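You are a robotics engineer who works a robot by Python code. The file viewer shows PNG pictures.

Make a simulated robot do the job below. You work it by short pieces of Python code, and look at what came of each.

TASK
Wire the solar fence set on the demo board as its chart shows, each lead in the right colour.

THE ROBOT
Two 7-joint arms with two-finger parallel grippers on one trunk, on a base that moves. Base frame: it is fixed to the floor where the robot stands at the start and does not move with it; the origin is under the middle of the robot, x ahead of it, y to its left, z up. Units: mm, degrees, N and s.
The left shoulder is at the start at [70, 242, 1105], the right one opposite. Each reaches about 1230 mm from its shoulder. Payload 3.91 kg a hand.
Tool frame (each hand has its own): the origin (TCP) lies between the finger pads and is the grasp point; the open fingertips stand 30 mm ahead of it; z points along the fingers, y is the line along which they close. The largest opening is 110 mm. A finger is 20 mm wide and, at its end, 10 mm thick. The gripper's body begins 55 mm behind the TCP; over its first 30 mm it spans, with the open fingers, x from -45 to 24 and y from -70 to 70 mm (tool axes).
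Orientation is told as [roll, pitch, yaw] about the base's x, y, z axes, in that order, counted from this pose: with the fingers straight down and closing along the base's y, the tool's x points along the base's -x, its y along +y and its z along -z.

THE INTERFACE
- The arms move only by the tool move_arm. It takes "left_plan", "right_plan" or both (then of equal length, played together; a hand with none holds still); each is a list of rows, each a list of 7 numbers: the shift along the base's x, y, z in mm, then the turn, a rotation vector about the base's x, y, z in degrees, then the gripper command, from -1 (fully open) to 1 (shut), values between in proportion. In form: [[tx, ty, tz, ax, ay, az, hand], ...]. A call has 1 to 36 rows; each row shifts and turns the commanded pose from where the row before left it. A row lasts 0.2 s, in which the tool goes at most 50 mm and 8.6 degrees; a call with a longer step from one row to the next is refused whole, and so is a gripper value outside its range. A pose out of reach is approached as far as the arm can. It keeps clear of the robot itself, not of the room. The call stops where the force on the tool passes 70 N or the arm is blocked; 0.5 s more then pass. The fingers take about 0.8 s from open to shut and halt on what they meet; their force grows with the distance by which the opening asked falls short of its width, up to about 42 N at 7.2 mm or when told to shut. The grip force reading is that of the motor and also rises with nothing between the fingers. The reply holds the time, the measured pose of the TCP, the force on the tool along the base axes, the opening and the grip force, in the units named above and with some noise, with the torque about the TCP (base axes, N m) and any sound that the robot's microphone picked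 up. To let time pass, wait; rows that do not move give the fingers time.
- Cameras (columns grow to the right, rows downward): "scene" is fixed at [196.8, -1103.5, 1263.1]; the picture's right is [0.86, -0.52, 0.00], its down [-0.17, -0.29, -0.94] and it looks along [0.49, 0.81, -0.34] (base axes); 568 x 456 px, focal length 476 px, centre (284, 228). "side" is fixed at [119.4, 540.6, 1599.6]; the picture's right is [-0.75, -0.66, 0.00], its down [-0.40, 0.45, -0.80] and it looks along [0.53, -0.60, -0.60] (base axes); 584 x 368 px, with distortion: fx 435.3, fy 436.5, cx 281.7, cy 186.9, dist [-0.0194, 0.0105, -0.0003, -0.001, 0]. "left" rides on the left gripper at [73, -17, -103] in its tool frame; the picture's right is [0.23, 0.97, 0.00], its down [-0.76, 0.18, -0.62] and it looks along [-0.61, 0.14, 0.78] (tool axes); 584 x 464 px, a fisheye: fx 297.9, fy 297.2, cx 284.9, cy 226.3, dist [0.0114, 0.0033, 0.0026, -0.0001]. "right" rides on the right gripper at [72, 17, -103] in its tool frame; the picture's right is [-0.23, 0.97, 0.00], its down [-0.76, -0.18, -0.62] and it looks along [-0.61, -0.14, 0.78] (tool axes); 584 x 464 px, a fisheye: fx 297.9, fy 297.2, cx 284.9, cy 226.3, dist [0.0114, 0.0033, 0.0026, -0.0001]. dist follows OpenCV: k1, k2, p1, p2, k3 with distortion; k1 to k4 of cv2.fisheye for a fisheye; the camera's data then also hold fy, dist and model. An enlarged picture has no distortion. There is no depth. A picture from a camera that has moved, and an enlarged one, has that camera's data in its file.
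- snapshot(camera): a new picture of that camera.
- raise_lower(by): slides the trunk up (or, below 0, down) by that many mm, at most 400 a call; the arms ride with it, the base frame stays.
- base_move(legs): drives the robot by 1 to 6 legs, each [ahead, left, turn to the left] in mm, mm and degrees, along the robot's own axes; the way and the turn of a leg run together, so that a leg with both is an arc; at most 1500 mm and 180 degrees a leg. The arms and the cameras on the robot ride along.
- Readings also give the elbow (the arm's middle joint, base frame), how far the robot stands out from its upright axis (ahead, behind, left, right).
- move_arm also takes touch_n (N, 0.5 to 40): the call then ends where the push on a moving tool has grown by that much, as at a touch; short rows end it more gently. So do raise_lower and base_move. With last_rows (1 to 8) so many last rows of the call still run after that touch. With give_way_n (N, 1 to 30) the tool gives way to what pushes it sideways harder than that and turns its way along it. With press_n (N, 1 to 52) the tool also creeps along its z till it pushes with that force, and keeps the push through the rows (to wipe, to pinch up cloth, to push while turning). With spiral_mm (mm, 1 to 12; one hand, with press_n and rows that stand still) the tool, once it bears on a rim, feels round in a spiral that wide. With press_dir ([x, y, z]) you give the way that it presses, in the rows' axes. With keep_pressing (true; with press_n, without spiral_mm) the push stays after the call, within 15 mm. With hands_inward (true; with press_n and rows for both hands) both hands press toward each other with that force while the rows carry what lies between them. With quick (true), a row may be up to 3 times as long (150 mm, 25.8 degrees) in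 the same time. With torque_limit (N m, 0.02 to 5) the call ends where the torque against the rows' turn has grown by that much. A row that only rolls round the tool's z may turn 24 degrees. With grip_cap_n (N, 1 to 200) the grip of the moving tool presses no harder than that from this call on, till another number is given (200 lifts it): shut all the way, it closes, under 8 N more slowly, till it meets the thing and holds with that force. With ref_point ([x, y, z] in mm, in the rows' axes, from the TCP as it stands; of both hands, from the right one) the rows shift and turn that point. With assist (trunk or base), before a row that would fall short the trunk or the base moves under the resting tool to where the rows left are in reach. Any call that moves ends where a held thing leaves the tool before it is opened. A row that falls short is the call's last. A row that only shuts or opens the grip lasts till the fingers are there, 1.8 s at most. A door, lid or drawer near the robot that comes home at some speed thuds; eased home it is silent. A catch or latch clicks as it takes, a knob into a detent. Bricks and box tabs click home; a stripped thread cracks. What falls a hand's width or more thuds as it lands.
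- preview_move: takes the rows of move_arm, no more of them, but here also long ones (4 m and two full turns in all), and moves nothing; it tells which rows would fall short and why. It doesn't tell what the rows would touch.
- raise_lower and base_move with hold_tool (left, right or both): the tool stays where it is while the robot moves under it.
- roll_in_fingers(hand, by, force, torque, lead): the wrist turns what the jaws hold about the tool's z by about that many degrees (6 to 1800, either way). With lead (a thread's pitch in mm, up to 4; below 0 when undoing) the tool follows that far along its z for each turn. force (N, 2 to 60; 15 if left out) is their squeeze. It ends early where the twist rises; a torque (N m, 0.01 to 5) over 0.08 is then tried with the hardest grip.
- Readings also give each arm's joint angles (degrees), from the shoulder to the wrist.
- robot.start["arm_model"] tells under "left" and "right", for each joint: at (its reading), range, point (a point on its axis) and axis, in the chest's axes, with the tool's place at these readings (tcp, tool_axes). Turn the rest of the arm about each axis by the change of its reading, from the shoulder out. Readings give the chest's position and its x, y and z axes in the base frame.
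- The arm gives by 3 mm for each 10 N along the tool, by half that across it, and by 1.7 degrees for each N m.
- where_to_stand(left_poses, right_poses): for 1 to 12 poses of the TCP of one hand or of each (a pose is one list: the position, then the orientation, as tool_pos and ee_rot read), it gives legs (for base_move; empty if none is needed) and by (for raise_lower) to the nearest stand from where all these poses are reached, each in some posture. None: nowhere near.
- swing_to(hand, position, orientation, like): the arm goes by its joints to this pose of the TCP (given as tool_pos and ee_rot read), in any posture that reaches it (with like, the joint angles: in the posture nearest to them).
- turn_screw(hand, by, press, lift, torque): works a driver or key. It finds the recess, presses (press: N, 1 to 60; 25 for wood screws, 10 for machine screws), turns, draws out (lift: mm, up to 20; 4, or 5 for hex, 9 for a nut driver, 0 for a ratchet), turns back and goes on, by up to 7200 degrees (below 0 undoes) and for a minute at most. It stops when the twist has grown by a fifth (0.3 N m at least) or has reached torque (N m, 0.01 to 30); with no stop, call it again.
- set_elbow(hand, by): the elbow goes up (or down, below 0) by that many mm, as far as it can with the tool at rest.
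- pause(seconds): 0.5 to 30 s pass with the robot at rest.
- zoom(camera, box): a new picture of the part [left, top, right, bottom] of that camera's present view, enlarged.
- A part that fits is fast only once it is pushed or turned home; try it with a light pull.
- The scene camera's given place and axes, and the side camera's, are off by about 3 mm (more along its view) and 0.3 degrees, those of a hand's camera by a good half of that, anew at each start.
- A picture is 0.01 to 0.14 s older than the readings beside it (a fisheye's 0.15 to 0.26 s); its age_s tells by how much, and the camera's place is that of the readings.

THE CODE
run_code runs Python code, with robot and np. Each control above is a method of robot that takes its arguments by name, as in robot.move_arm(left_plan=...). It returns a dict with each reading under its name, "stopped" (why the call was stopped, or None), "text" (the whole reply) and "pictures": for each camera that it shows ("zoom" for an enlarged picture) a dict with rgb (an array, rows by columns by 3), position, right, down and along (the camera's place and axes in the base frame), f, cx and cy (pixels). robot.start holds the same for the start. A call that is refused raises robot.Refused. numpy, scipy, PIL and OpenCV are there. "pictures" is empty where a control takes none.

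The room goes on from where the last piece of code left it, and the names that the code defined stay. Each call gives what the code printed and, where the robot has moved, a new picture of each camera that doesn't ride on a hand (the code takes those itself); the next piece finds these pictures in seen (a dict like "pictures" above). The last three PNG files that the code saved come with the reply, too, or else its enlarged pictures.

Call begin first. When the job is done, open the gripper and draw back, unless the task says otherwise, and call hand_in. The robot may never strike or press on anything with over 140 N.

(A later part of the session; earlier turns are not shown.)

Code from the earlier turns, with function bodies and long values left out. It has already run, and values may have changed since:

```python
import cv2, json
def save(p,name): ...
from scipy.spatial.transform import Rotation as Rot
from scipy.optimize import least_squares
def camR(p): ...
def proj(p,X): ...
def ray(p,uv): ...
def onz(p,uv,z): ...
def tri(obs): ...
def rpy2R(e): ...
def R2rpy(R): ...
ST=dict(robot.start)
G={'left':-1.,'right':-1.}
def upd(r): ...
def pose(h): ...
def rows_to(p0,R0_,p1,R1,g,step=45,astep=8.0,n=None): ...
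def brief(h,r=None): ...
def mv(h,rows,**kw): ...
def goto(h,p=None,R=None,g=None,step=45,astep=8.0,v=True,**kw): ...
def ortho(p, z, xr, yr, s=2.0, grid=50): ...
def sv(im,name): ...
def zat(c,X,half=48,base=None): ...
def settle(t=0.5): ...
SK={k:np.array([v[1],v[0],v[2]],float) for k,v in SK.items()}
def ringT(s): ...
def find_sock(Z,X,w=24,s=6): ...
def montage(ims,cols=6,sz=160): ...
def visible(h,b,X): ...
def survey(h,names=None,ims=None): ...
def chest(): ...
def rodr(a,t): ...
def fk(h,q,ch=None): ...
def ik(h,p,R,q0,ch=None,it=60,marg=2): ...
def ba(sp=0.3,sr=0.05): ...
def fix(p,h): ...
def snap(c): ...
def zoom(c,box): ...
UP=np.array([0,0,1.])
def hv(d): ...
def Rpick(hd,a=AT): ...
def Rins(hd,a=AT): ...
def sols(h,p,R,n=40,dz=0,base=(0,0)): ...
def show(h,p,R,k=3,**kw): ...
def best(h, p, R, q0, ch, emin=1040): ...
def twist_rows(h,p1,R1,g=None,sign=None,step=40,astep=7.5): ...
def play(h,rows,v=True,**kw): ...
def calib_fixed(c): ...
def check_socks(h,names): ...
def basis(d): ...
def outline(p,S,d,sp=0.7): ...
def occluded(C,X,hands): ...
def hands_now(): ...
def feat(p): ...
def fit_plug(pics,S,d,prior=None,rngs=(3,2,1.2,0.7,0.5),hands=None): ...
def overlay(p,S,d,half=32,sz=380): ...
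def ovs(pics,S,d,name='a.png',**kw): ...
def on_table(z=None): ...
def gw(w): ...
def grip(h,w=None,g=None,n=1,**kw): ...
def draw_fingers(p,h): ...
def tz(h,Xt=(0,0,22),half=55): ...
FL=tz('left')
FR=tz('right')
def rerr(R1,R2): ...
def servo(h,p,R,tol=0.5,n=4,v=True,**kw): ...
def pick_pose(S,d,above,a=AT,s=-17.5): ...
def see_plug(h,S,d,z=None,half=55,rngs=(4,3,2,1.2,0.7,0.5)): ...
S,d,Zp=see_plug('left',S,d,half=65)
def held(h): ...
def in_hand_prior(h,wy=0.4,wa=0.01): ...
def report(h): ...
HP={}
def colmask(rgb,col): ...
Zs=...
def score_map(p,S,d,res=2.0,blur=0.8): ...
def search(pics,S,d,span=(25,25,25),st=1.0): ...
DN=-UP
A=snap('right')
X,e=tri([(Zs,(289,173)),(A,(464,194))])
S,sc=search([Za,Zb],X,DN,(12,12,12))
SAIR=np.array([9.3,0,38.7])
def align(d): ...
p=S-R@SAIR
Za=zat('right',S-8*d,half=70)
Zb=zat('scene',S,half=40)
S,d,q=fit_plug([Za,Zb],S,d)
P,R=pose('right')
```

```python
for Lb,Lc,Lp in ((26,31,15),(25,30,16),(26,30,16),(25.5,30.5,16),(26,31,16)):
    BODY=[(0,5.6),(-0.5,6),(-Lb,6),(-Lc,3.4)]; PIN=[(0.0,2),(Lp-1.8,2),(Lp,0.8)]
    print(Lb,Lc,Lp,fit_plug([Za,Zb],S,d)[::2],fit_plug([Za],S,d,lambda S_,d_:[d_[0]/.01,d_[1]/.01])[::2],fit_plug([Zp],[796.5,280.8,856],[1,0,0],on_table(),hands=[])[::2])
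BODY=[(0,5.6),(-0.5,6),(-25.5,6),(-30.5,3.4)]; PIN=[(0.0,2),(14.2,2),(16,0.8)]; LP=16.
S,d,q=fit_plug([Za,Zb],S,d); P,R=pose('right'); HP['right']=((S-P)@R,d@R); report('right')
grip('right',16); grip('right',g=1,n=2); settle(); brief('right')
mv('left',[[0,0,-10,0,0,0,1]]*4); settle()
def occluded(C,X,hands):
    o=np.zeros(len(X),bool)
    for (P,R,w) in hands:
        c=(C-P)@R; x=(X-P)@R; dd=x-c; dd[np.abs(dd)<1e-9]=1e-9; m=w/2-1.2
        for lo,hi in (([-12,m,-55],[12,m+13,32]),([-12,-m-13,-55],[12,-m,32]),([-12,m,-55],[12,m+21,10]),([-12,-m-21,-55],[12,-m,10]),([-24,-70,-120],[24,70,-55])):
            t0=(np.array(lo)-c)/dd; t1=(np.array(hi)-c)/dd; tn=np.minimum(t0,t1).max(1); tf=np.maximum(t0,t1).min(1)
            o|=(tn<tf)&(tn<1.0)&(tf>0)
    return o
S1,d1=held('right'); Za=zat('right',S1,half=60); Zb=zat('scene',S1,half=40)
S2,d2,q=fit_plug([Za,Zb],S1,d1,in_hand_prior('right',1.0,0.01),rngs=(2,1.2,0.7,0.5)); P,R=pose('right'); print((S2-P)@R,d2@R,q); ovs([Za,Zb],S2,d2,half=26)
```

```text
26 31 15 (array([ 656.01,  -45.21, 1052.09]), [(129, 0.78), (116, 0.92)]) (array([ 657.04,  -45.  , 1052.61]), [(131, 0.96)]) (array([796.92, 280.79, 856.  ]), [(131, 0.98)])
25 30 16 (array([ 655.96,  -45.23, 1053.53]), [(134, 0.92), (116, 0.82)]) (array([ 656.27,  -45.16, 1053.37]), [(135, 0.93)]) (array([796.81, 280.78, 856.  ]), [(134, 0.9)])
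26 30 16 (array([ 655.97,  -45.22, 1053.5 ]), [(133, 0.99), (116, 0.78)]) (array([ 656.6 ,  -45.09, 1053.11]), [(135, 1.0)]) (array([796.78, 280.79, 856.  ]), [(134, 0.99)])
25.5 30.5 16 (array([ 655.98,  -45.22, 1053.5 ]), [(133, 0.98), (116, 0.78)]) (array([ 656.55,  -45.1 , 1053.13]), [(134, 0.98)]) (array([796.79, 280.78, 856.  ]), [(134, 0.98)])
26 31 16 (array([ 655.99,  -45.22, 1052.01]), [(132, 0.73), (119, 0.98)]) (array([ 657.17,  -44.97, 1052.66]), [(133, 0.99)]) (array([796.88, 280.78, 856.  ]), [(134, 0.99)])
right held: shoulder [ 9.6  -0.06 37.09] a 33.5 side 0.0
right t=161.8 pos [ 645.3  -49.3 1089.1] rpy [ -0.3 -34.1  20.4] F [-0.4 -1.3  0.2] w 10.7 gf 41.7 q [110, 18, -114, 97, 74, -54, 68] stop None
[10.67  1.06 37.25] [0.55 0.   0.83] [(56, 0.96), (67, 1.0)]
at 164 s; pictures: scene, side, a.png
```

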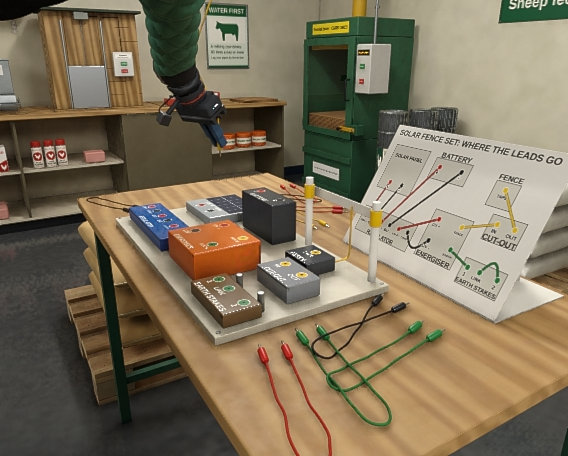

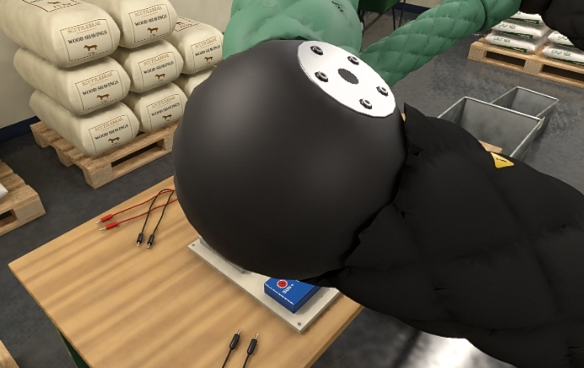

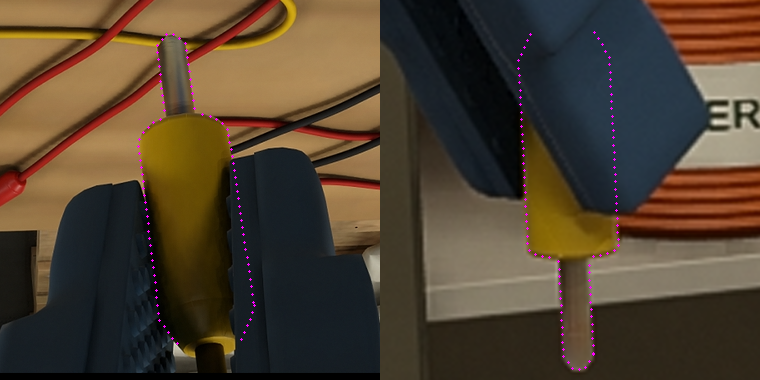

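```python
BODY=[(0,5.6),(-0.5,6),(-26,6),(-30,3.6)]
HP['right']=((S2-P)@R,d2@R)
HP['left']=(np.array([4.0,0,40.0]),np.array([np.sin(np.radians(33)),0,np.cos(np.radians(33))]))
def mv2(L,Rr,**kw):
    n=max(len(L),len(Rr)); L=L+[[0]*6+[L[-1][6] if L else G['left']]]*(n-len(L)); Rr=Rr+[[0]*6+[Rr[-1][6] if Rr else G['right']]]*(n-len(Rr))
    for i in range(0,n,36):
        r=upd(robot.move_arm(left_plan=L[i:i+36],right_plan=Rr[i:i+36],**kw))
        if r['stopped']: print('STOP',r['stopped']); break
    G['left']=L[-1][6]; G['right']=Rr[-1][6]; return r
def goto2(pl,Rl,pr,Rr,step=25,astep=7,v=True,**kw):
    a=pose('left'); b=pose('right'); Rl=a[1] if Rl is None else Rl; Rr=b[1] if Rr is None else Rr
    n=max(len(rows_to(*a,pl,Rl,0,step,astep)),len(rows_to(*b,pr,Rr,0,step,astep)))
    r=mv2(rows_to(*a,pl,Rl,G['left'],n=n),rows_to(*b,pr,Rr,G['right'],n=n),**kw)
    if v: brief('left'); brief('right'); print('apart',np.linalg.norm(pose('left')[0]-pose('right')[0]).round())
    return r
goto2([640,-40,1400],None,[600,-200,1150],Rins(20))
goto2([610,-40,1200],Rpick(-20,45),[590,-310,1170],Rins(20))
play('left',twist_rows('left',[600,-40,1170],Rins(-25),sign=-1)); settle(1)
S1,d1=held('left'); Za=zat('left',S1,half=60); Zb=zat('scene',S1,half=40); Zc=zat('side',S1,half=32)
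S2,d2,q=fit_plug([Za,Zb],S1,d1,in_hand_prior('left',1.0,0.01),rngs=(3,2,1.2,0.7,0.5)); P,R=pose('left'); print((S2-P)@R,d2@R,q); ovs([Za,Zb,Zc],S2,d2,half=26)
```

```text
left t=166.3 pos [ 638.5  -40.5 1402.2] rpy [ -0.2  70.  169.8] F [-1.   0.1 -0.1] w 10.4 gf 41.8 q [124, 42, -105, 111, 49, -57, -102] stop None
right t=166.3 pos [ 599.1 -201.2 1150.3] rpy [  0.  -33.   19.7] F [ 0.3 -0.4  0.3] w 10.7 gf 42.3 q [117, 35, -115, 109, 79, -55, 61] stop None
apart 301.0
left t=169.5 pos [ 611.2  -37.4 1198.3] rpy [  0.   44.7 160. ] F [-0.5 -0.1 -0.4] w 10.4 gf 41.7 q [117, 43, -112, 113, 68, -52, -118] stop None
right t=169.5 pos [ 590.6 -309.  1170.8] rpy [  0.2 -33.   20.2] F [ 0.3 -0.3 -0.5] w 10.7 gf 41.8 q [120, 46, -116, 112, 82, -55, 50] stop None
apart 274.0
left t=174.7 pos [ 598.5  -41.6 1169.4] rpy [  0.1 -32.6 -25.1] F [ 0.9 -0.4 -0.1] w 10.4 gf 41.6 q [103, 44, -94, 110, 77, -67, 45] stop None
[ 1.68  0.35 40.12] [0.53 0.   0.85] [(39, 0.62), (112, 0.9)]
at 176 s; pictures: scene, side, a.png
```

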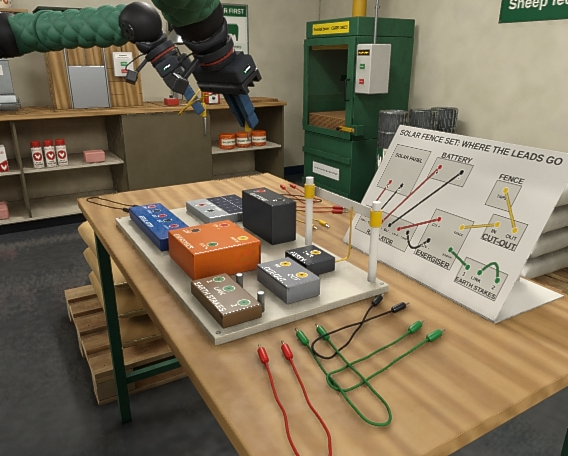

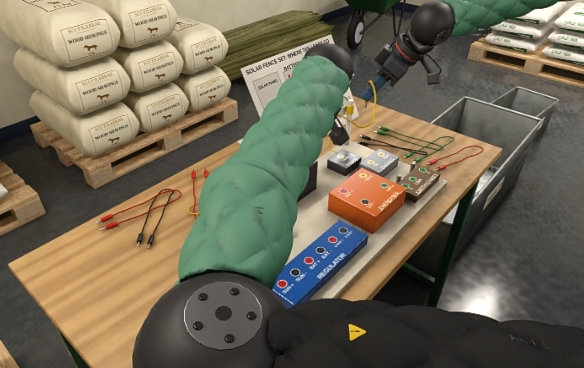

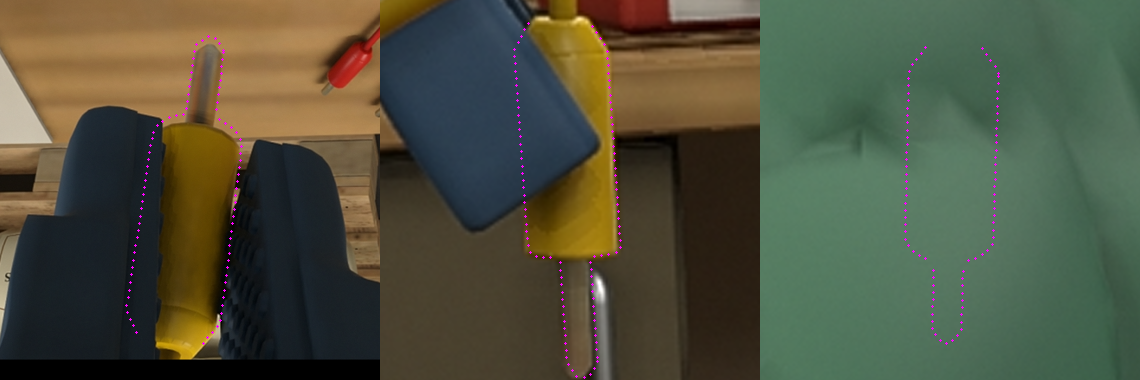

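```python
def hold_pose(h,k,above,hd):
    St,dt=HP[h]; R=Rins(hd); R=align(R@dt).T@R
    return SK[k]+[0,0,above+LP]-R@St,R
YO={'left':0.3,'right':1.0}
def in_hand_prior(h,wy=1.0,wa=0.01):
    P,R=pose(h); return lambda S,d:[((S-P)@R[:,1]-YO[h])/wy*3,(d@R[:,1])/wa*3]
def refit_own(h,show=False):
    # slide the held plug along its axis / sideways to match the hand's own camera
    S1,d1=held(h); P,R=pose(h); n=np.cross(R[:,1],d1); Za=zat(h,S1,half=60)
    S2,d2,q=fit_plug([Za],S1,d1,lambda S,d:[(S-S1)@n/0.02,(d-d1)@n/0.001,(d@R[:,1])/0.003],rngs=(2,1.2,0.7,0.5))
    print('own',(S2-P)@R,d2@R,q); HP[h]=((S2-P)@R,d2@R); return Za,S2,d2
HP['left']=(np.array([4.0,0.3,40.0]),np.array([np.sin(np.radians(32.5)),0,np.cos(np.radians(32.5))]))
Za,S2,d2=refit_own('left'); 
p,R=hold_pose('left','TAPE',25,-18)
goto2(p+[-40,0,170],R,[600,-630,1130],Rins(20))
goto2(p,R,[610,-630,1030],Rins(20),step=15); settle(1)
Za,S2,d2=refit_own('left'); Zb=zat('scene',S2,half=40); ovs([Za,Zb],S2,d2,half=36); check_socks('left',['TAPE'])
```

```text
own [ 4.22  0.1  40.35] [0.54 0.   0.84] [(42, 0.4)]
left t=179.7 pos [ 648.9 -376.3 1140.5] rpy [ -0.1 -32.4 -17.7] F [-0.3  0.3 -0.8] w 10.4 gf 41.7 q [100, 8, -95, 85, 71, -71, 64] stop None
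right t=179.7 pos [ 600.5 -630.7 1128.7] rpy [ -0.2 -33.2  19.9] F [ 0.5  0.4 -0.1] w 10.7 gf 42.3 q [119, 70, -119, 104, 90, -54, 14] stop None
apart 259.0
left t=183.2 pos [ 689.7 -373.8  972.9] rpy [ -0.1 -32.7 -18. ] F [ 0.8  0.2 -0.8] w 10.5 gf 42.1 q [91, 6, -102, 78, 63, -61, 64] stop None
right t=183.2 pos [ 609.  -628.4 1030.8] rpy [  0.2 -33.   20. ] F [ 1.  -0.1  0.3] w 10.7 gf 41.9 q [113, 69, -123, 103, 86, -45, 16] stop None
apart 273.0
own [ 3.31 -1.84 38.92] [0.54 0.   0.84] [(53, 0.34)]
TAPE [ 2.71 -2.22  0.  ] 9.11
at 184 s; pictures: scene, side, a.png
```

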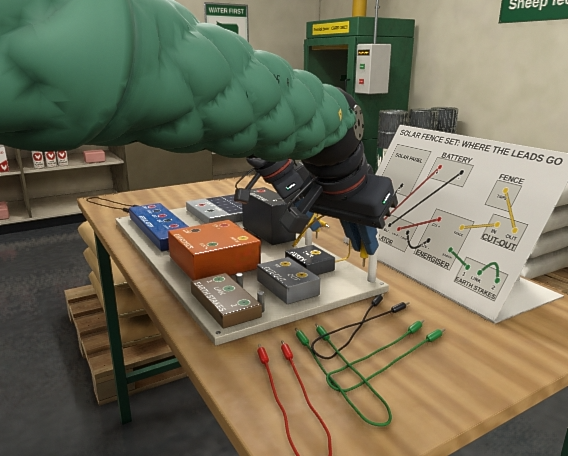

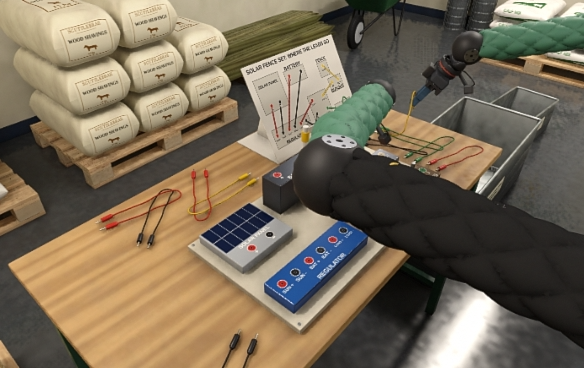

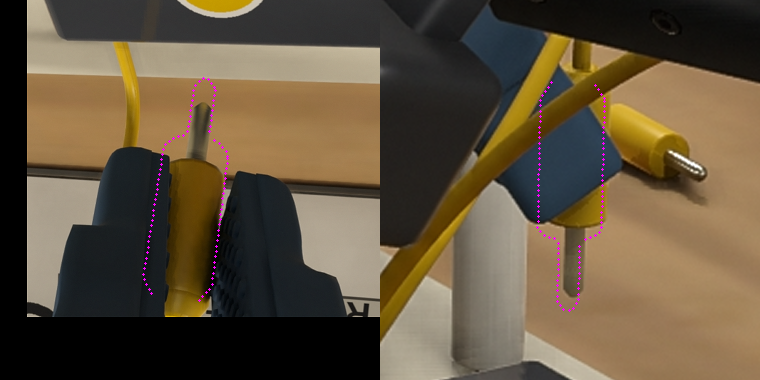

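```python
print(pose('left')[0],Za['raw'][0],(Za['raw'][0]-pose('left')[0])@pose('left')[1])
for i in range(4):
    settle(0.5); 
    for h in('left','right'):
        b=snap(h); P,R=pose(h); print(h,ST['time'],P,ST[h+'_ee_rot'],(b['raw'][0]-P)@R,np.round(b['raw'][1]@R,4).ravel().tolist(),ST[h+'_mean force'])
print(ST['chest position'])
```

```text
[ 689.8 -373.7  972.9] [ 575.3 -353.9 1023.1] [  69.67  -16.73 -104.35]
left 184.7 [ 689.8 -373.7  972.9] [-0.1, -32.7, -18.0] [  69.67  -16.73 -104.35] [0.2265, 0.974, 0.0032, -0.761, 0.1791, -0.6236, -0.6079, 0.1388, 0.7818] [-0.05, -0.22, 0.28]
right 184.7 [ 608.9 -628.4 1031. ] [0.2, -33.0, 20.0] [  72.34   15.31 -102.49] [-0.2277, 0.9737, 0.0011, -0.7608, -0.1772, -0.6244, -0.6078, -0.143, 0.7811] [-0.07, 0.0, -0.35]
left 185.2 [ 689.8 -373.7  972.9] [-0.1, -32.7, -18.0] [  69.67  -16.73 -104.35] [0.2266, 0.974, 0.0033, -0.761, 0.1791, -0.6236, -0.6079, 0.1388, 0.7818] [0.09, 0.06, 0.14]
right 185.2 [ 608.9 -628.4 1031. ] [0.2, -33.0, 20.0] [  72.39   15.31 -102.4 ] [-0.2277, 0.9737, 0.0011, -0.7608, -0.1772, -0.6244, -0.6078, -0.1431, 0.7811] [0.43, 0.14, -0.4]
left 185.7 [ 689.8 -373.7  972.9] [-0.1, -32.7, -18.0] [  69.59  -16.7  -104.3 ] [0.2266, 0.974, 0.0032, -0.761, 0.1791, -0.6235, -0.6079, 0.1388, 0.7818] [-0.17, -0.05, 0.07]
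right 185.7 [ 608.9 -628.4 1031. ] [0.2, -33.0, 20.0] [  72.34   15.31 -102.49] [-0.2277, 0.9737, 0.0011, -0.7608, -0.1772, -0.6244, -0.6078, -0.143, 0.7811] [-0.43, 0.19, -0.63]
left 186.2 [ 689.8 -373.7  972.9] [-0.1, -32.7, -18.0] [  69.67  -16.73 -104.35] [0.2265, 0.974, 0.0032, -0.761, 0.1791, -0.6235, -0.6079, 0.1388, 0.7818] [0.11, 0.09, -0.05]
right 186.2 [ 608.9 -628.4 1031. ] [0.2, -33.0, 20.0] [  72.34   15.31 -102.49] [-0.2277, 0.9737, 0.0011, -0.7608, -0.1772, -0.6244, -0.6078, -0.143, 0.7811] [-0.15, 0.19, -0.18]
[-206.1, -154.5, 1234.6]
at 186 s; pictures: scene, side
```

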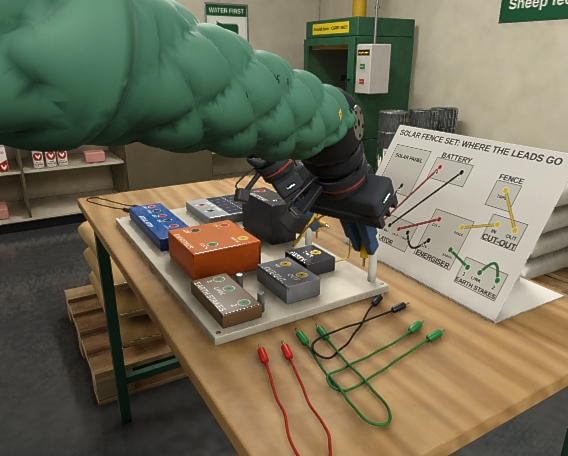

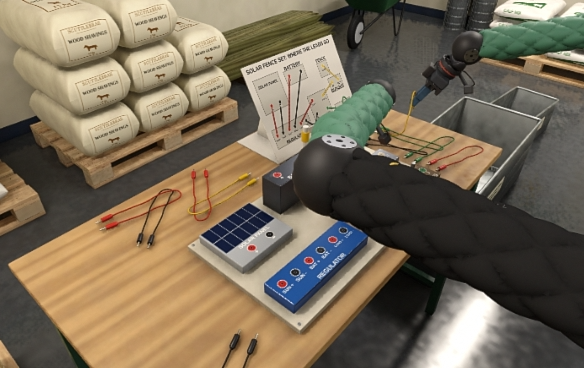

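```python
def mount(h):
    s=1 if h=='left' else -1
    al=np.array([-0.6075,s*0.1417,0.7816]); al/=np.linalg.norm(al); ri=np.array([s*0.2272,0.9738,0]); ri/=np.linalg.norm(ri); return np.array([72.5,-s*17.0,-103.]),np.array([ri,np.cross(al,ri),al])
def tool_of(pic,h):
    t,A_=mount(h); pos,Rc=pic['raw']; R=Rc.T@A_; return pos-R@t,R
def rpose(h): return np.array(ST[h+'_tool_pos'],float), rpy2R(ST[h+'_ee_rot'])
CP={}
def pose(h):
    key=(ST['time'])
    if h not in CP or CP[h][0]!=key: CP[h]=(key,snap(h))
    return tool_of(CP[h][1],h)
def zat(c,X,half=48,base=None):
    if base is None:
        if c in('left','right'): pose(c); base=CP[c][1]
        else:
            if c not in CP: CP[c]=(0,snap(c))
            base=CP[c][1]
    u,v=proj(base,X)[0]; H,W=base['rgb'].shape[:2]
    u=min(max(u,half),W-half); v=min(max(v,half),H-half)
    Z=zoom(c,[u-half,v-half,u+half,v+half])
    for k in('right','down','along'): Z[k]=base[k]      # the plain picture gives the axes with more digits
    Z['position']=Z['raw'][0]+(base['position']-base['raw'][0]); Z['raw']=(Z['raw'][0],base['raw'][1])
    return Z
print({k:repr(v) for k,v in robot.zoom(camera='left',box=[200,100,300,200])['pictures']['zoom'].items() if k!='rgb'})
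def draw_f(p,h,w):
    P,R=tool_of(p,h); im=p['rgb'].copy()
    for s in(1,-1):
        y=s*(w/2+0.8); pts=np.array([[10,y,0],[10,y,30],[-10,y,30],[-10,y,0],[-10,y,30],[10,y,30],[10,s*(w/2+10),30]])
        uv=proj(p,P+pts@R.T); cv2.polylines(im,[np.round(uv*8).astype(np.int32)],False,(255,0,255),1,cv2.LINE_AA,3)
    return im
sv(np.concatenate([draw_f(FL,'left',25.7),draw_f(FR,'right',25.6)],1),'b.png')
HP['left']=(np.array([4.0,0.3,40.0]),np.array([np.sin(np.radians(32.5)),0,np.cos(np.radians(32.5))]))
Za,S2,d2=refit_own('left'); Zb=zat('scene',S2,half=40); Zc,S3,d3=refit_own('right')
sv(np.concatenate([overlay(Za,S2,d2,26),overlay(Zb,S2,d2,26),overlay(Zc,S3,d3,26)],1),'a.png'); print(pose('left')[0],rpose('left')[0])
```

```text
{'position': 'array([ 575.3, -353.9, 1023.1])', 'right': 'array([ 0.12,  0.98, -0.13])', 'down': 'array([0.34, 0.08, 0.94])', 'along': 'array([ 0.93, -0.16, -0.33])', 'f': '1554.3', 'cx': '491.8', 'cy': '722.0', 'age_s': '0.213'}
own [ 2.74 -1.3  38.03] [0.54 0.   0.84] [(46, 0.89)]
own [10.6   1.02 37.16] [ 0.55 -0.    0.83] [(55, 0.95)]
[ 691.4  -374.33  975.58] [ 689.8 -373.7  972.9]
at 186 s; pictures: b.png, a.png
```

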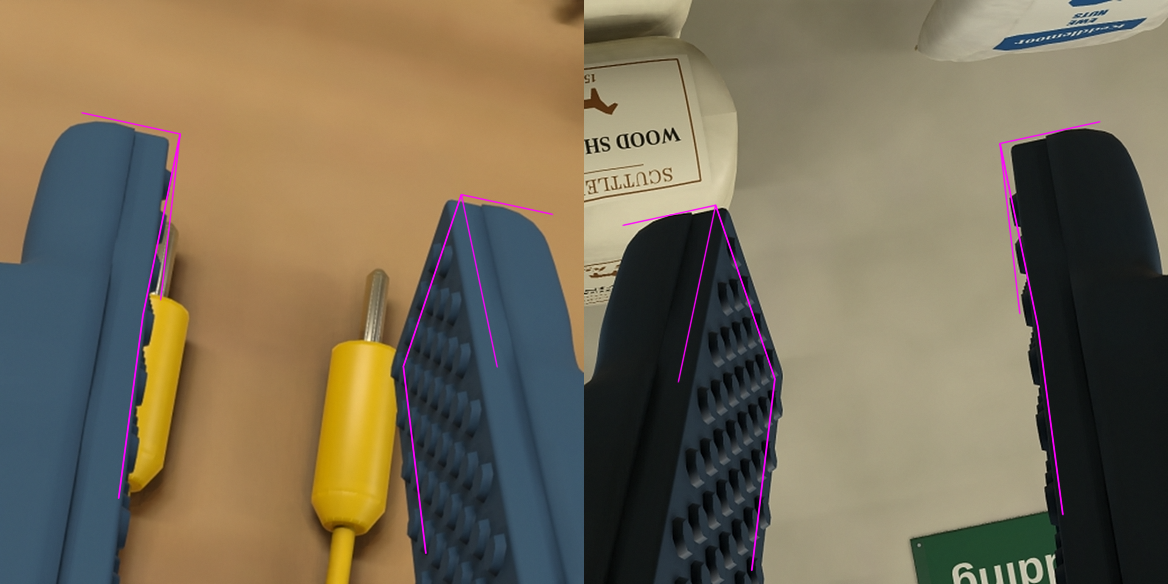

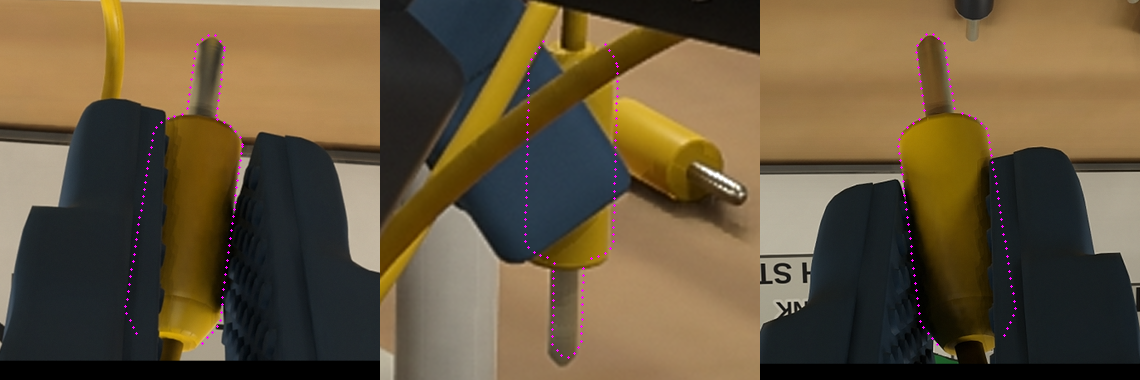

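```python
def mount(h):
    s=1 if h=='left' else -1
    al=np.array([-0.6075,s*0.1417,0.7816]); al/=np.linalg.norm(al); ri=np.array([s*0.2272,0.9738,0]); ri/=np.linalg.norm(ri)
    return (np.array([73.2,-15.7,-102.45]) if h=='left' else np.array([72.5,16.0,-103.])),np.array([ri,np.cross(al,ri),al])
YO={'left':0.,'right':0.}
HP['left']=(np.array([3.44,0,38.6]),HP['left'][1]); HP['right']=(np.array([10.6,0,37.16]),HP['right'][1])
def ring3d(Z,X,rtrue=9.75):
    P,sc,inl,rad,_=find_sock(Z,X,w=21); s=10; w=14
    g=ortho(Z,P[2],(P[0]-w,P[0]+w),(P[1]-w,P[1]+w),s,grid=0).astype(np.float32).min(2)
    an=np.linspace(0,2*np.pi,120,endpoint=False); rr=np.arange(8.0,11.8,0.04)*s; c=w*s
    pr=cv2.remap(g,(c+np.outer(np.cos(an),rr)).astype(np.float32),(c+np.outer(np.sin(an),rr)).astype(np.float32),cv2.INTER_LINEAR)
    dd=np.gradient(cv2.GaussianBlur(pr,(15,1),3),axis=1); ri=rr[dd.argmax(1)]; ro=rr[dd.argmin(1)]; ok=np.abs((ro-ri)/s-1.5)<0.5; rm=(ri+ro)/2
    if ok.sum()<30: return P,P,0,0
    px,py=(c+rm*np.cos(an))[ok],(c+rm*np.sin(an))[ok]
    f=least_squares(lambda q:np.hypot(px-q[0],py-q[1])-q[2],[c,c,9.75*s],loss='cauchy',f_scale=0.6); cx,cy,r=f.x
    P2=np.array([P[0]+w-cy/s,P[1]+w-cx/s,P[2]]); C=np.array(Z['position'])
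    return P2,C+(P2-C)*rtrue/(r/s),r/s,float(np.mean(np.abs(f.fun)<1.5)*ok.mean())
for k in ('SUN+','SUN-','BAT+','SOL+'): print(k,ring3d(zat('side',SK[k],half=32),SK[k])[2:])
for k in ('S1','LINK','S2','EE'): print(k,ring3d(zat('scene',SK[k],half=40),SK[k])[2:])
p,R=hold_pose('left','TAPE',10,-18); servo('left',p,R,tol=1.0,step=8)
Za=zat('left',SK['TAPE']+[0,0,10],half=60); print('socket',SK['TAPE'],ring3d(Za,SK['TAPE']))
S1,d1=held('left'); Zb=zat('scene',S1,half=40); print('tip by hand',S1+LP*d1)
P,R=pose('left'); S2,d2,q=fit_plug([Zb],S1,d1,lambda S,d:[(S-S1)@R[:,1]/0.02,(d@R[:,1])/0.003],rngs=(3,2,1.2,0.7,0.5)); print('tip by scene',S2+LP*d2,d2,q)
ovs([Za,Zb],S1,d1,half=40)
```

```text
SUN+ (np.float64(9.827437120706374), 1.0)
SUN- (np.float64(9.794346047732047), 1.0)
BAT+ (np.float64(9.817848058442062), 1.0)
SOL+ (np.float64(9.823031150234327), 0.9833333333333333)
S1 (np.float64(9.824339361927803), 0.9416666666666667)
LINK (np.float64(9.819030604992639), 0.9833333333333334)
S2 (np.float64(9.82426238046897), 0.9916666666666667)
EE (np.float64(9.80712893397114), 0.9166666666666667)
left t=190.5 pos [ 688.5 -374.5  953.8] rpy [ -0.1 -32.5 -18. ] F [ 0.6 -0.2 -0.2] w 10.5 gf 41.7 q [90, 6, -102, 78, 62, -60, 65] stop None
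socket [ 707.05 -380.25  894.88] (array([ 707.41, -380.83,  894.88]), array([ 707.42, -380.83,  894.87]), np.float64(9.748971715751004), 1.0)
tip by hand [ 706.19 -380.47  903.7 ]
tip by scene [ 706.87 -380.76  903.52] [-0. -0. -1.] [(61, 0.98)]
at 191 s; pictures: scene, side, a.png
```

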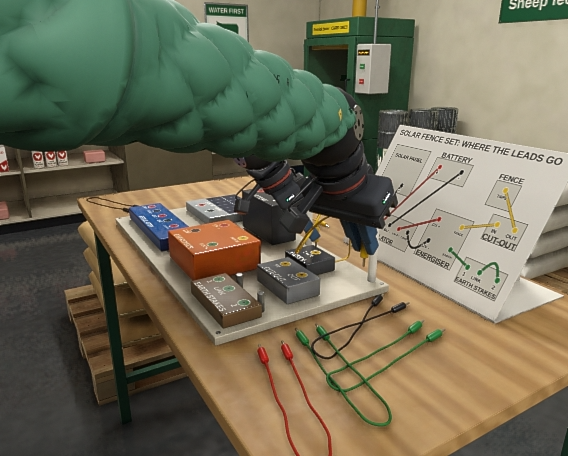

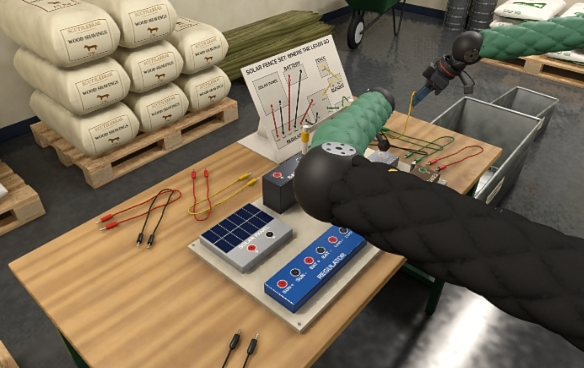

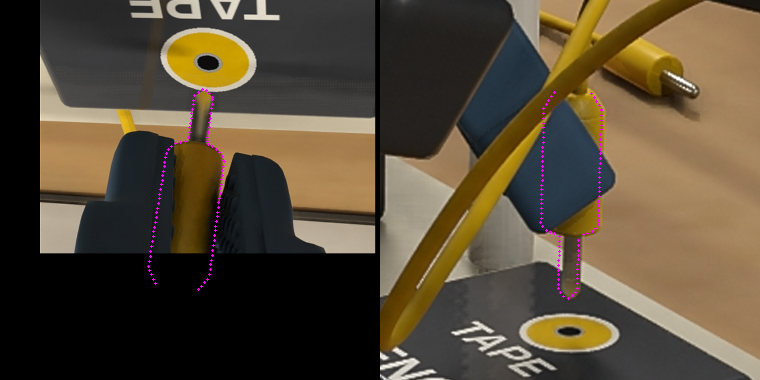

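```python
def tip(h): S,d=held(h); return S+LP*d
def st(h,k):
    print('  tip-socket',tip(h)-SK[k],'F',np.array(ST[h+'_wrist_force']),ST.get(h+'_mean force'),'T',ST[h+'_wrist_torque'],'w',ST[h+'_grip_width'],ST['stopped'] and ST['stopped'][:70],[l for l in ST['text'].split('\n') if 'sound' in l or 'hear' in l or 'click' in l])
for i in range(4):
    r=mv('left',[[0,0,-1.5,0,0,0,1]]*3,touch_n=4); st('left','TAPE')
    if r['stopped']: break
settle(); st('left','TAPE')
S1,d1=held('left'); Za=zat('left',SK['TAPE']+[0,0,10],half=60); Zb=zat('scene',S1,half=40); ovs([Za,Zb],S1,d1,half=30)
```

```text
tip-socket [-0.3   0.72  5.19] F [-0.7 -0.2  1. ] [0.27, 0.24, -0.28] T [-0.01, 0.01, 0.01] w 10.5 None []
  tip-socket [-0.54 -0.74 -0.29] F [-0.1 -0.2  0.1] [0.27, 0.24, -0.28] T [-0.03, 0.01, -0.03] w 10.5 None []
  tip-socket [-0.65  0.28 -2.59] F [-0.8 -0.3  1. ] [0.27, 0.24, -0.28] T [-0.03, 0.04, -0.01] w 10.5 None []
  tip-socket [-0.59 -0.75 -6.54] F [ 1.8 -1.   1.9] [0.27, 0.24, -0.28] T [-0.09, -0.13, -0.01] w 10.5 None []
  tip-socket [-0.65 -0.65 -6.58] F [ 1.5 -0.7  3.6] [1.65, -0.71, 2.53] T [-0.09, -0.12, -0.04] w 10.5 None []
at 195 s; pictures: scene, side, a.png
```

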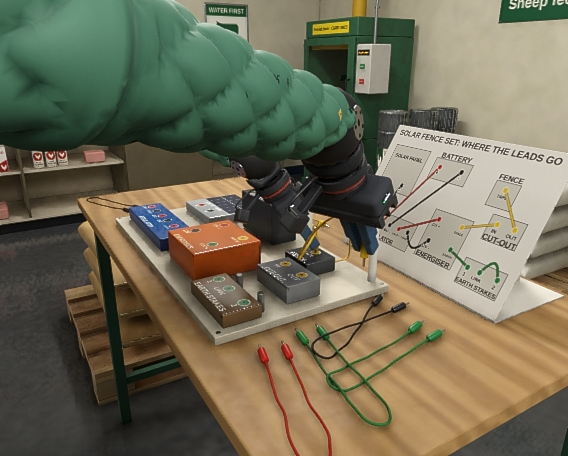

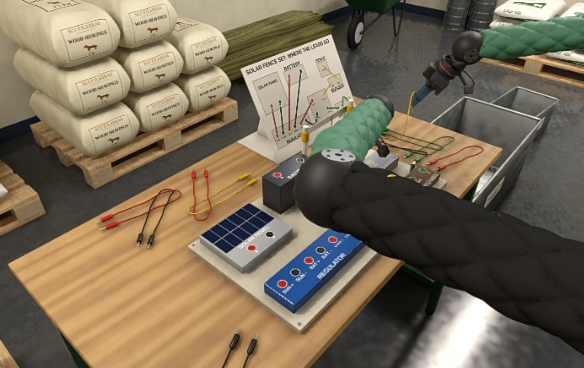

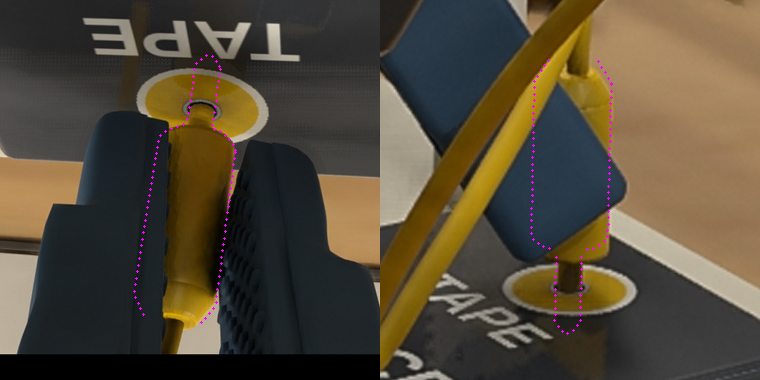

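```python
for i in range(6):
    r=mv('left',[[0,0,-1.0,0,0,0,1]]*3,touch_n=12); stp=r['stopped']; settle(); st('left','TAPE'); print(stp, [l for l in r['text'].split('\n') if 'sound' in l])
    if stp or ST['left_mean force'][2]>16: break
S1,d1=held('left'); Za=zat('left',SK['TAPE']+[0,0,10],half=60); Zb=zat('scene',S1,half=40); ovs([Za,Zb],S1,d1,half=30)
```

```text
tip-socket [-0.72 -0.23 -8.13] F [ 1.1 -0.8  5.4] [1.64, -0.95, 5.43] T [-0.1, -0.23, 0.02] w 10.5 None []
None []
  tip-socket [-0.39 -1.82 -9.1 ] F [ 0.3 -0.9  9.5] [1.81, -0.76, 9.7] T [-0.06, -0.24, -0.01] w 10.5 None []
None []
  tip-socket [ -1.1   -1.29 -13.43] F [ 1.4 -0.8  7.2] [1.8, -0.31, 7.42] T [-0.05, -0.29, 0.02] w 10.5 None []
None []
  tip-socket [ -1.14  -0.29 -14.92] F [ 1.7 -0.9 13.8] [2.22, 0.06, 13.36] T [-0.02, -0.28, -0.01] w 10.5 None []
None []
  tip-socket [ -0.07   0.48 -14.55] F [ 0.7  0.3 20.2] [1.98, -0.05, 20.09] T [-0.06, -0.39, 0.0] w 10.5 None []
None []
at 202 s; pictures: scene, side, a.png
```

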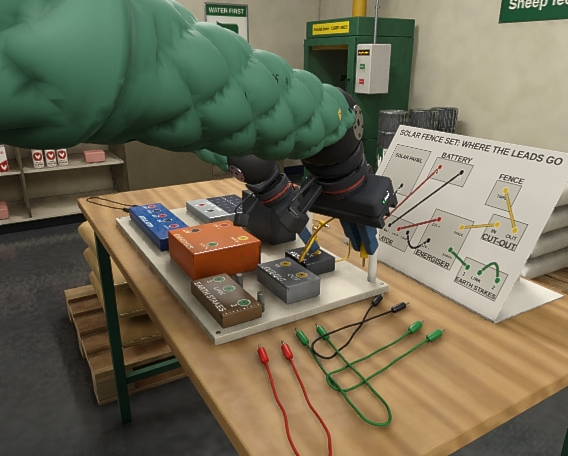

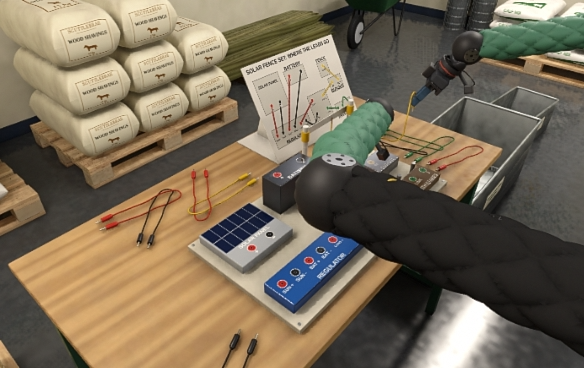

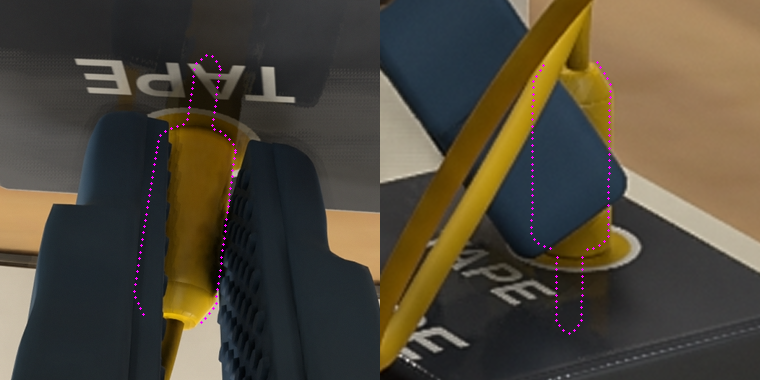

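```python
mv('left',[[0,0,1.5,0,0,0,1]]*4); settle(); st('left','TAPE')
grip('left',26); settle(); 
P,R=pose('left'); w=R[:,2].copy(); w[2]=0; w/=np.linalg.norm(w)
play('left',[[*(-8*w+[0,0,4]),0,0,0,G['left']]]*5); settle()
def seat(h,k,cams=('scene',),name='a.png'):
    Za=zat(h,SK[k]+[0,0,12],half=55); pics=[Za]+[zat(c,SK[k]+[0,0,10],half=40) for c in cams]
    global PIN
    old=PIN; PIN=[(-2,0.5),(-1,0.5)]
    try:
        out=[]
        for p in pics:
            X=SK[k]
            S,d,q=fit_plug([p],X,DN,lambda S,d:[(S[0]-X[0])/0.3,(S[1]-X[1])/0.3,d[0]/0.01,d[1]/0.01],rngs=(3,2,1.2,0.7)); print(k,'shoulder over socket',S-X,d,q)
        sv(np.concatenate([overlay(p,SK[k],DN,30) for p in pics],1),name)
    finally: PIN=old
    return pics
pics=seat('left','TAPE')
sv(np.concatenate([pics[0]['rgb'][::-1,::-1][:456],pics[1]['rgb']],1),'b.png')
```

```text
tip-socket [ -2.02   0.29 -14.38] F [ 2.1 -0.2  7.2] [1.81, -0.09, 7.65] T [-0.03, -0.27, 0.05] w 10.5 None []
left t=206.4 pos [ 649.4 -362.7  947.8] rpy [ -0.4 -33.  -17.8] F [-0.6  0.4 -0.5] w 25.5 gf 0.0 q [89, 9, -102, 85, 58, -62, 70] stop None
TAPE shoulder over socket [ 0.08 -0.85 -1.6 ] [-0.01  0.   -1.  ] [(103, 0.77)]
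TAPE shoulder over socket [ 0.06 -0.04 -1.24] [ 0.01 -0.02 -1.  ] [(102, 0.69)]
at 207 s; pictures: scene, side, a.png, b.png
```

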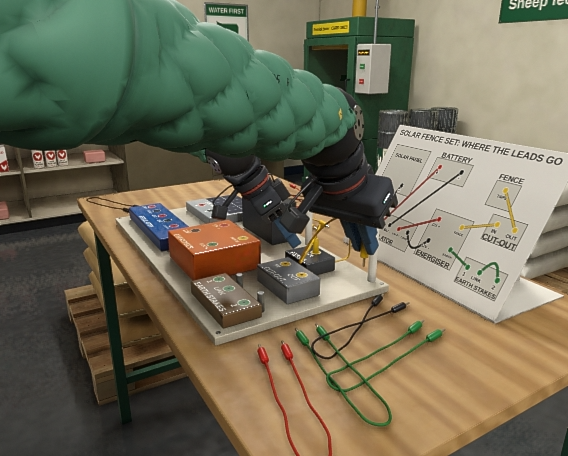

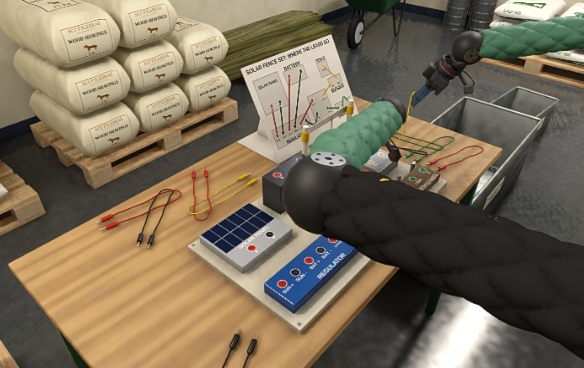

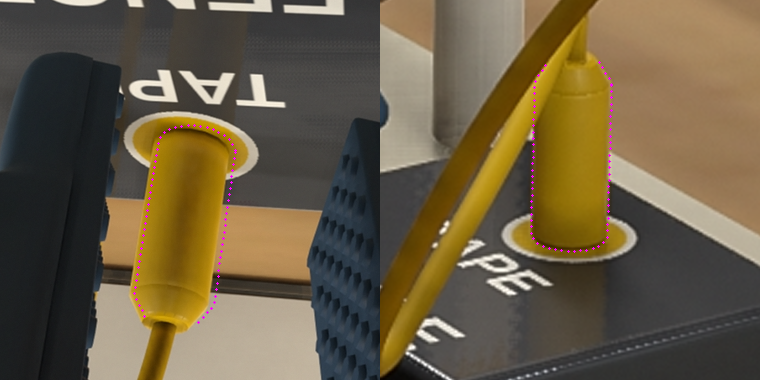

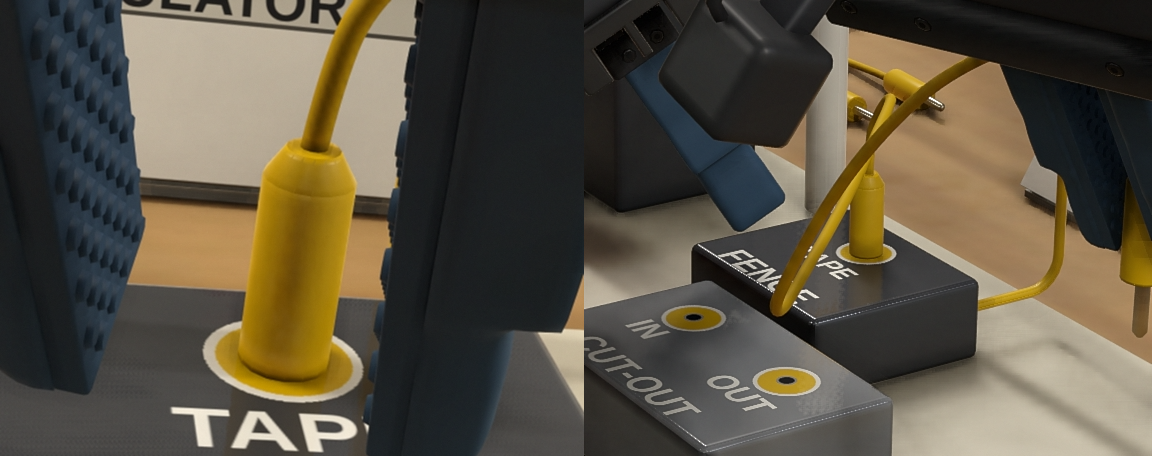

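```python
def shift(h,dv,step=3,**kw):
    dv=np.array(dv,float); n=max(1,int(np.ceil(np.linalg.norm(dv)/step))); return mv(h,[[*map(float,dv/n),0,0,0,G[h]]]*n,**kw)
def offset(h,k,ext='scene',name='a.png'):
    S1,d1=held(h); P,R=pose(h); Za=zat(h,SK[k]+[0,0,10],half=60)
    _,X3,r,ql=ring3d(Za,SK[k],9.77)
    if ql<0.4: print('poor ring',ql); X3=SK[k]
    n=np.cross(R[:,1],d1)
    S2,d2,q=fit_plug([Za],S1,d1,lambda S,d:[(S-S1)@n/0.02,(d-d1)@n/0.001,(d@R[:,1])/0.003,*((S-S1)/0.5)],rngs=(1.5,1.0,0.7,0.5))
    if q and q[0][1]>0.7:
        if np.linalg.norm(S2-S1)>0.6: print('  plug moved in hand',(S2-S1)@R)
        S1=S2
    o=S1+LP*d1-X3; print('  own',o,'ring %.2f q %.2f'%(r,ql),q,'X3-SK',X3-SK[k]); ims=[overlay(Za,S1,d1,34)]
    if ext:
        S0=SK[k]+o-LP*d1; Zb=zat(ext,S0,half=40 if ext=='scene' else 32); v=S0-Zb['position']; v/=np.linalg.norm(v)
        S3,d3,q=fit_plug([Zb],S0,d1,lambda S,d:[(S-S0)@v/0.02,(d@R[:,1])/0.003,*((d-d1)/0.02)],rngs=(3,2,1.2,0.7,0.5)); o2=S3+LP*d3-SK[k]; ims.append(overlay(Zb,S3,d3,34))
        print('  '+ext,o2,d3,q)
        if q and q[0][0]>25 and q[0][1]>0.8 and np.linalg.norm(o2-o)<3:
            u=S1-Za['position']; u/=np.linalg.norm(u); W1=(np.eye(3)-np.outer(u,u))/0.2**2+np.outer(u,u)/1.0; W2=(np.eye(3)-np.outer(v,v))/0.45**2
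            o=np.linalg.solve(W1+W2,W1@o+W2@o2); print('  both',o)
    sv(np.concatenate(ims,1),name); return o
def hover(h,k,hd,ext='scene'):
    p,R=hold_pose(h,k,11,hd); goto(h,p,R,step=10,v=False); settle(1)
    for i in range(3):
        o=offset(h,k,ext)
        if np.hypot(*o[:2])<0.45: break
        shift(h,[-o[0],-o[1],0]); settle()
    return o
goto('left',[600,-300,1040],Rins(-18),step=20,v=False)
goto('left',[560,-50,1150],Rins(-18))
p,R=hold_pose('right','OUT',11,10); goto('right',p+[0,-20,50],R,step=15)
o=hover('right','OUT',10)
```

```text
left t=211.2 pos [ 560.9  -47.4 1148. ] rpy [  0.2 -32.6 -18.2] F [0.3 0.2 0.4] w 25.5 gf 0.1 q [104, 44, -97, 116, 72, -69, 58] stop None
right t=213.8 pos [ 606.4 -484.2 1013.9] rpy [  0.2 -33.4  10.2] F [-0.1  0.1 -0.1] w 10.7 gf 42.0 q [111, 58, -123, 111, 68, -48, 52] stop None
  own [-0.87 -0.31 11.56] ring 9.73 q 1.00 [(52, 1.0)] X3-SK [ 1.4  -0.43 -0.41]
  scene [-0.55 -0.2  11.88] [ 0.01 -0.   -1.  ] [(55, 0.98)]
  both [-0.81 -0.3  11.6 ]
  own [-0.07  0.07 11.81] ring 9.76 q 1.00 [(52, 1.0)] X3-SK [ 1.21  0.31 -0.14]
  scene [ 0.3   0.09 12.02] [ 0.01  0.   -1.  ] [(65, 0.94)]
  both [ 0.09  0.07 11.78]
at 218 s; pictures: scene, side, a.png
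```

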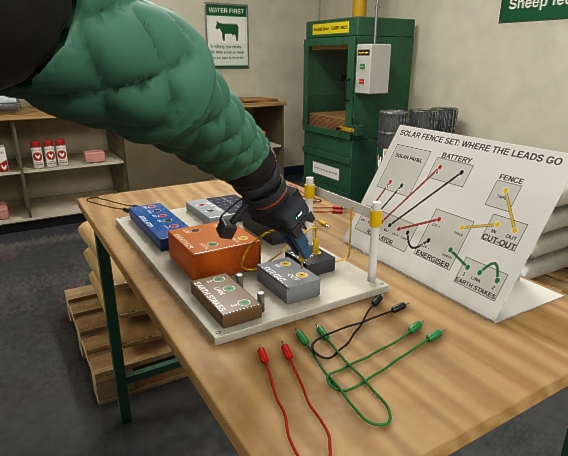

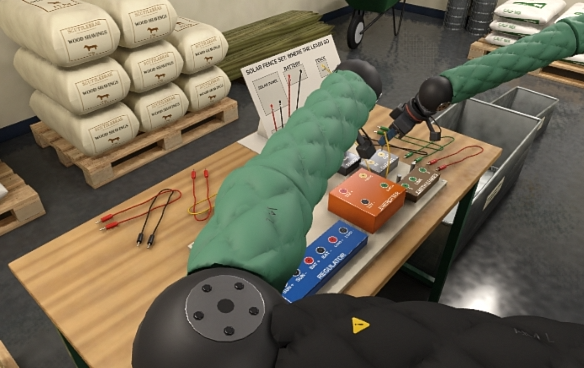

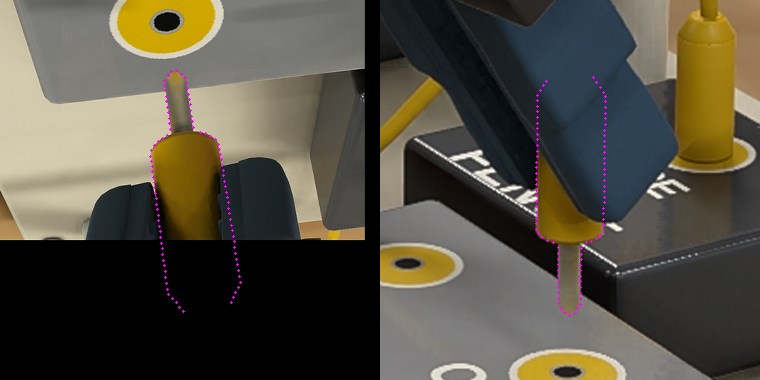

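```python
def Fm(h): return np.array(ST[h+'_mean force'])
def push(h,k,o,fmax=21):
    z0=np.mean([rpose(h)[0][2],pose(h)[0][2]]); dep=lambda: z0-np.mean([rpose(h)[0][2],pose(h)[0][2]])-o[2]
    r=shift(h,[0,0,-(o[2]+4.5)],step=1.5,touch_n=4); s=r['stopped']; settle(); print('  depth %.1f'%dep(),Fm(h),s and 'touch')
    if (s or Fm(h)[2]>4) and dep()<2.5: print('ON THE RIM'); return False
    for i in range(12):
        r=shift(h,[0,0,-3 if Fm(h)[2]<14 else -2],step=1,touch_n=14); settle(); print('  depth %.1f'%dep(),Fm(h),r['stopped'] and 'touch')
        if Fm(h)[2]>fmax: break
    ok=dep()>13.3
    shift(h,[0,0,(Fm(h)[2]-3)/2.4],step=2); settle(); print('  eased: depth %.1f'%dep(),Fm(h))
    return ok
print(push('right','OUT',o))
sv(zoom('scene',[200,170,360,300]),'a.png'); sv(zoom('side',[320,90,460,200]),'b.png'); sv(snap('right')['rgb'][::-1,::-1],'c.png')
```

```text
depth 3.7 [ 1.83  0.15 -0.17] touch
  depth 6.3 [ 1.89 -0.77  3.69] None
  depth 9.0 [0.37 0.96 2.19] None
  depth 10.7 [-0.24  0.11  4.63] None
  depth 12.6 [ 1.41 -0.55  8.88] None
  depth 15.9 [0.16 0.34 7.04] None
  depth 15.9 [-0.56 -0.33 12.04] None
  depth 16.1 [-1.11 -0.92 18.22] None
  depth 16.3 [-1.12 -2.09 22.99] None
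  eased: depth 15.5 [-0.15  0.86  5.04]
True
at 234 s; pictures: scene, side, a.png, b.png, c.png
```

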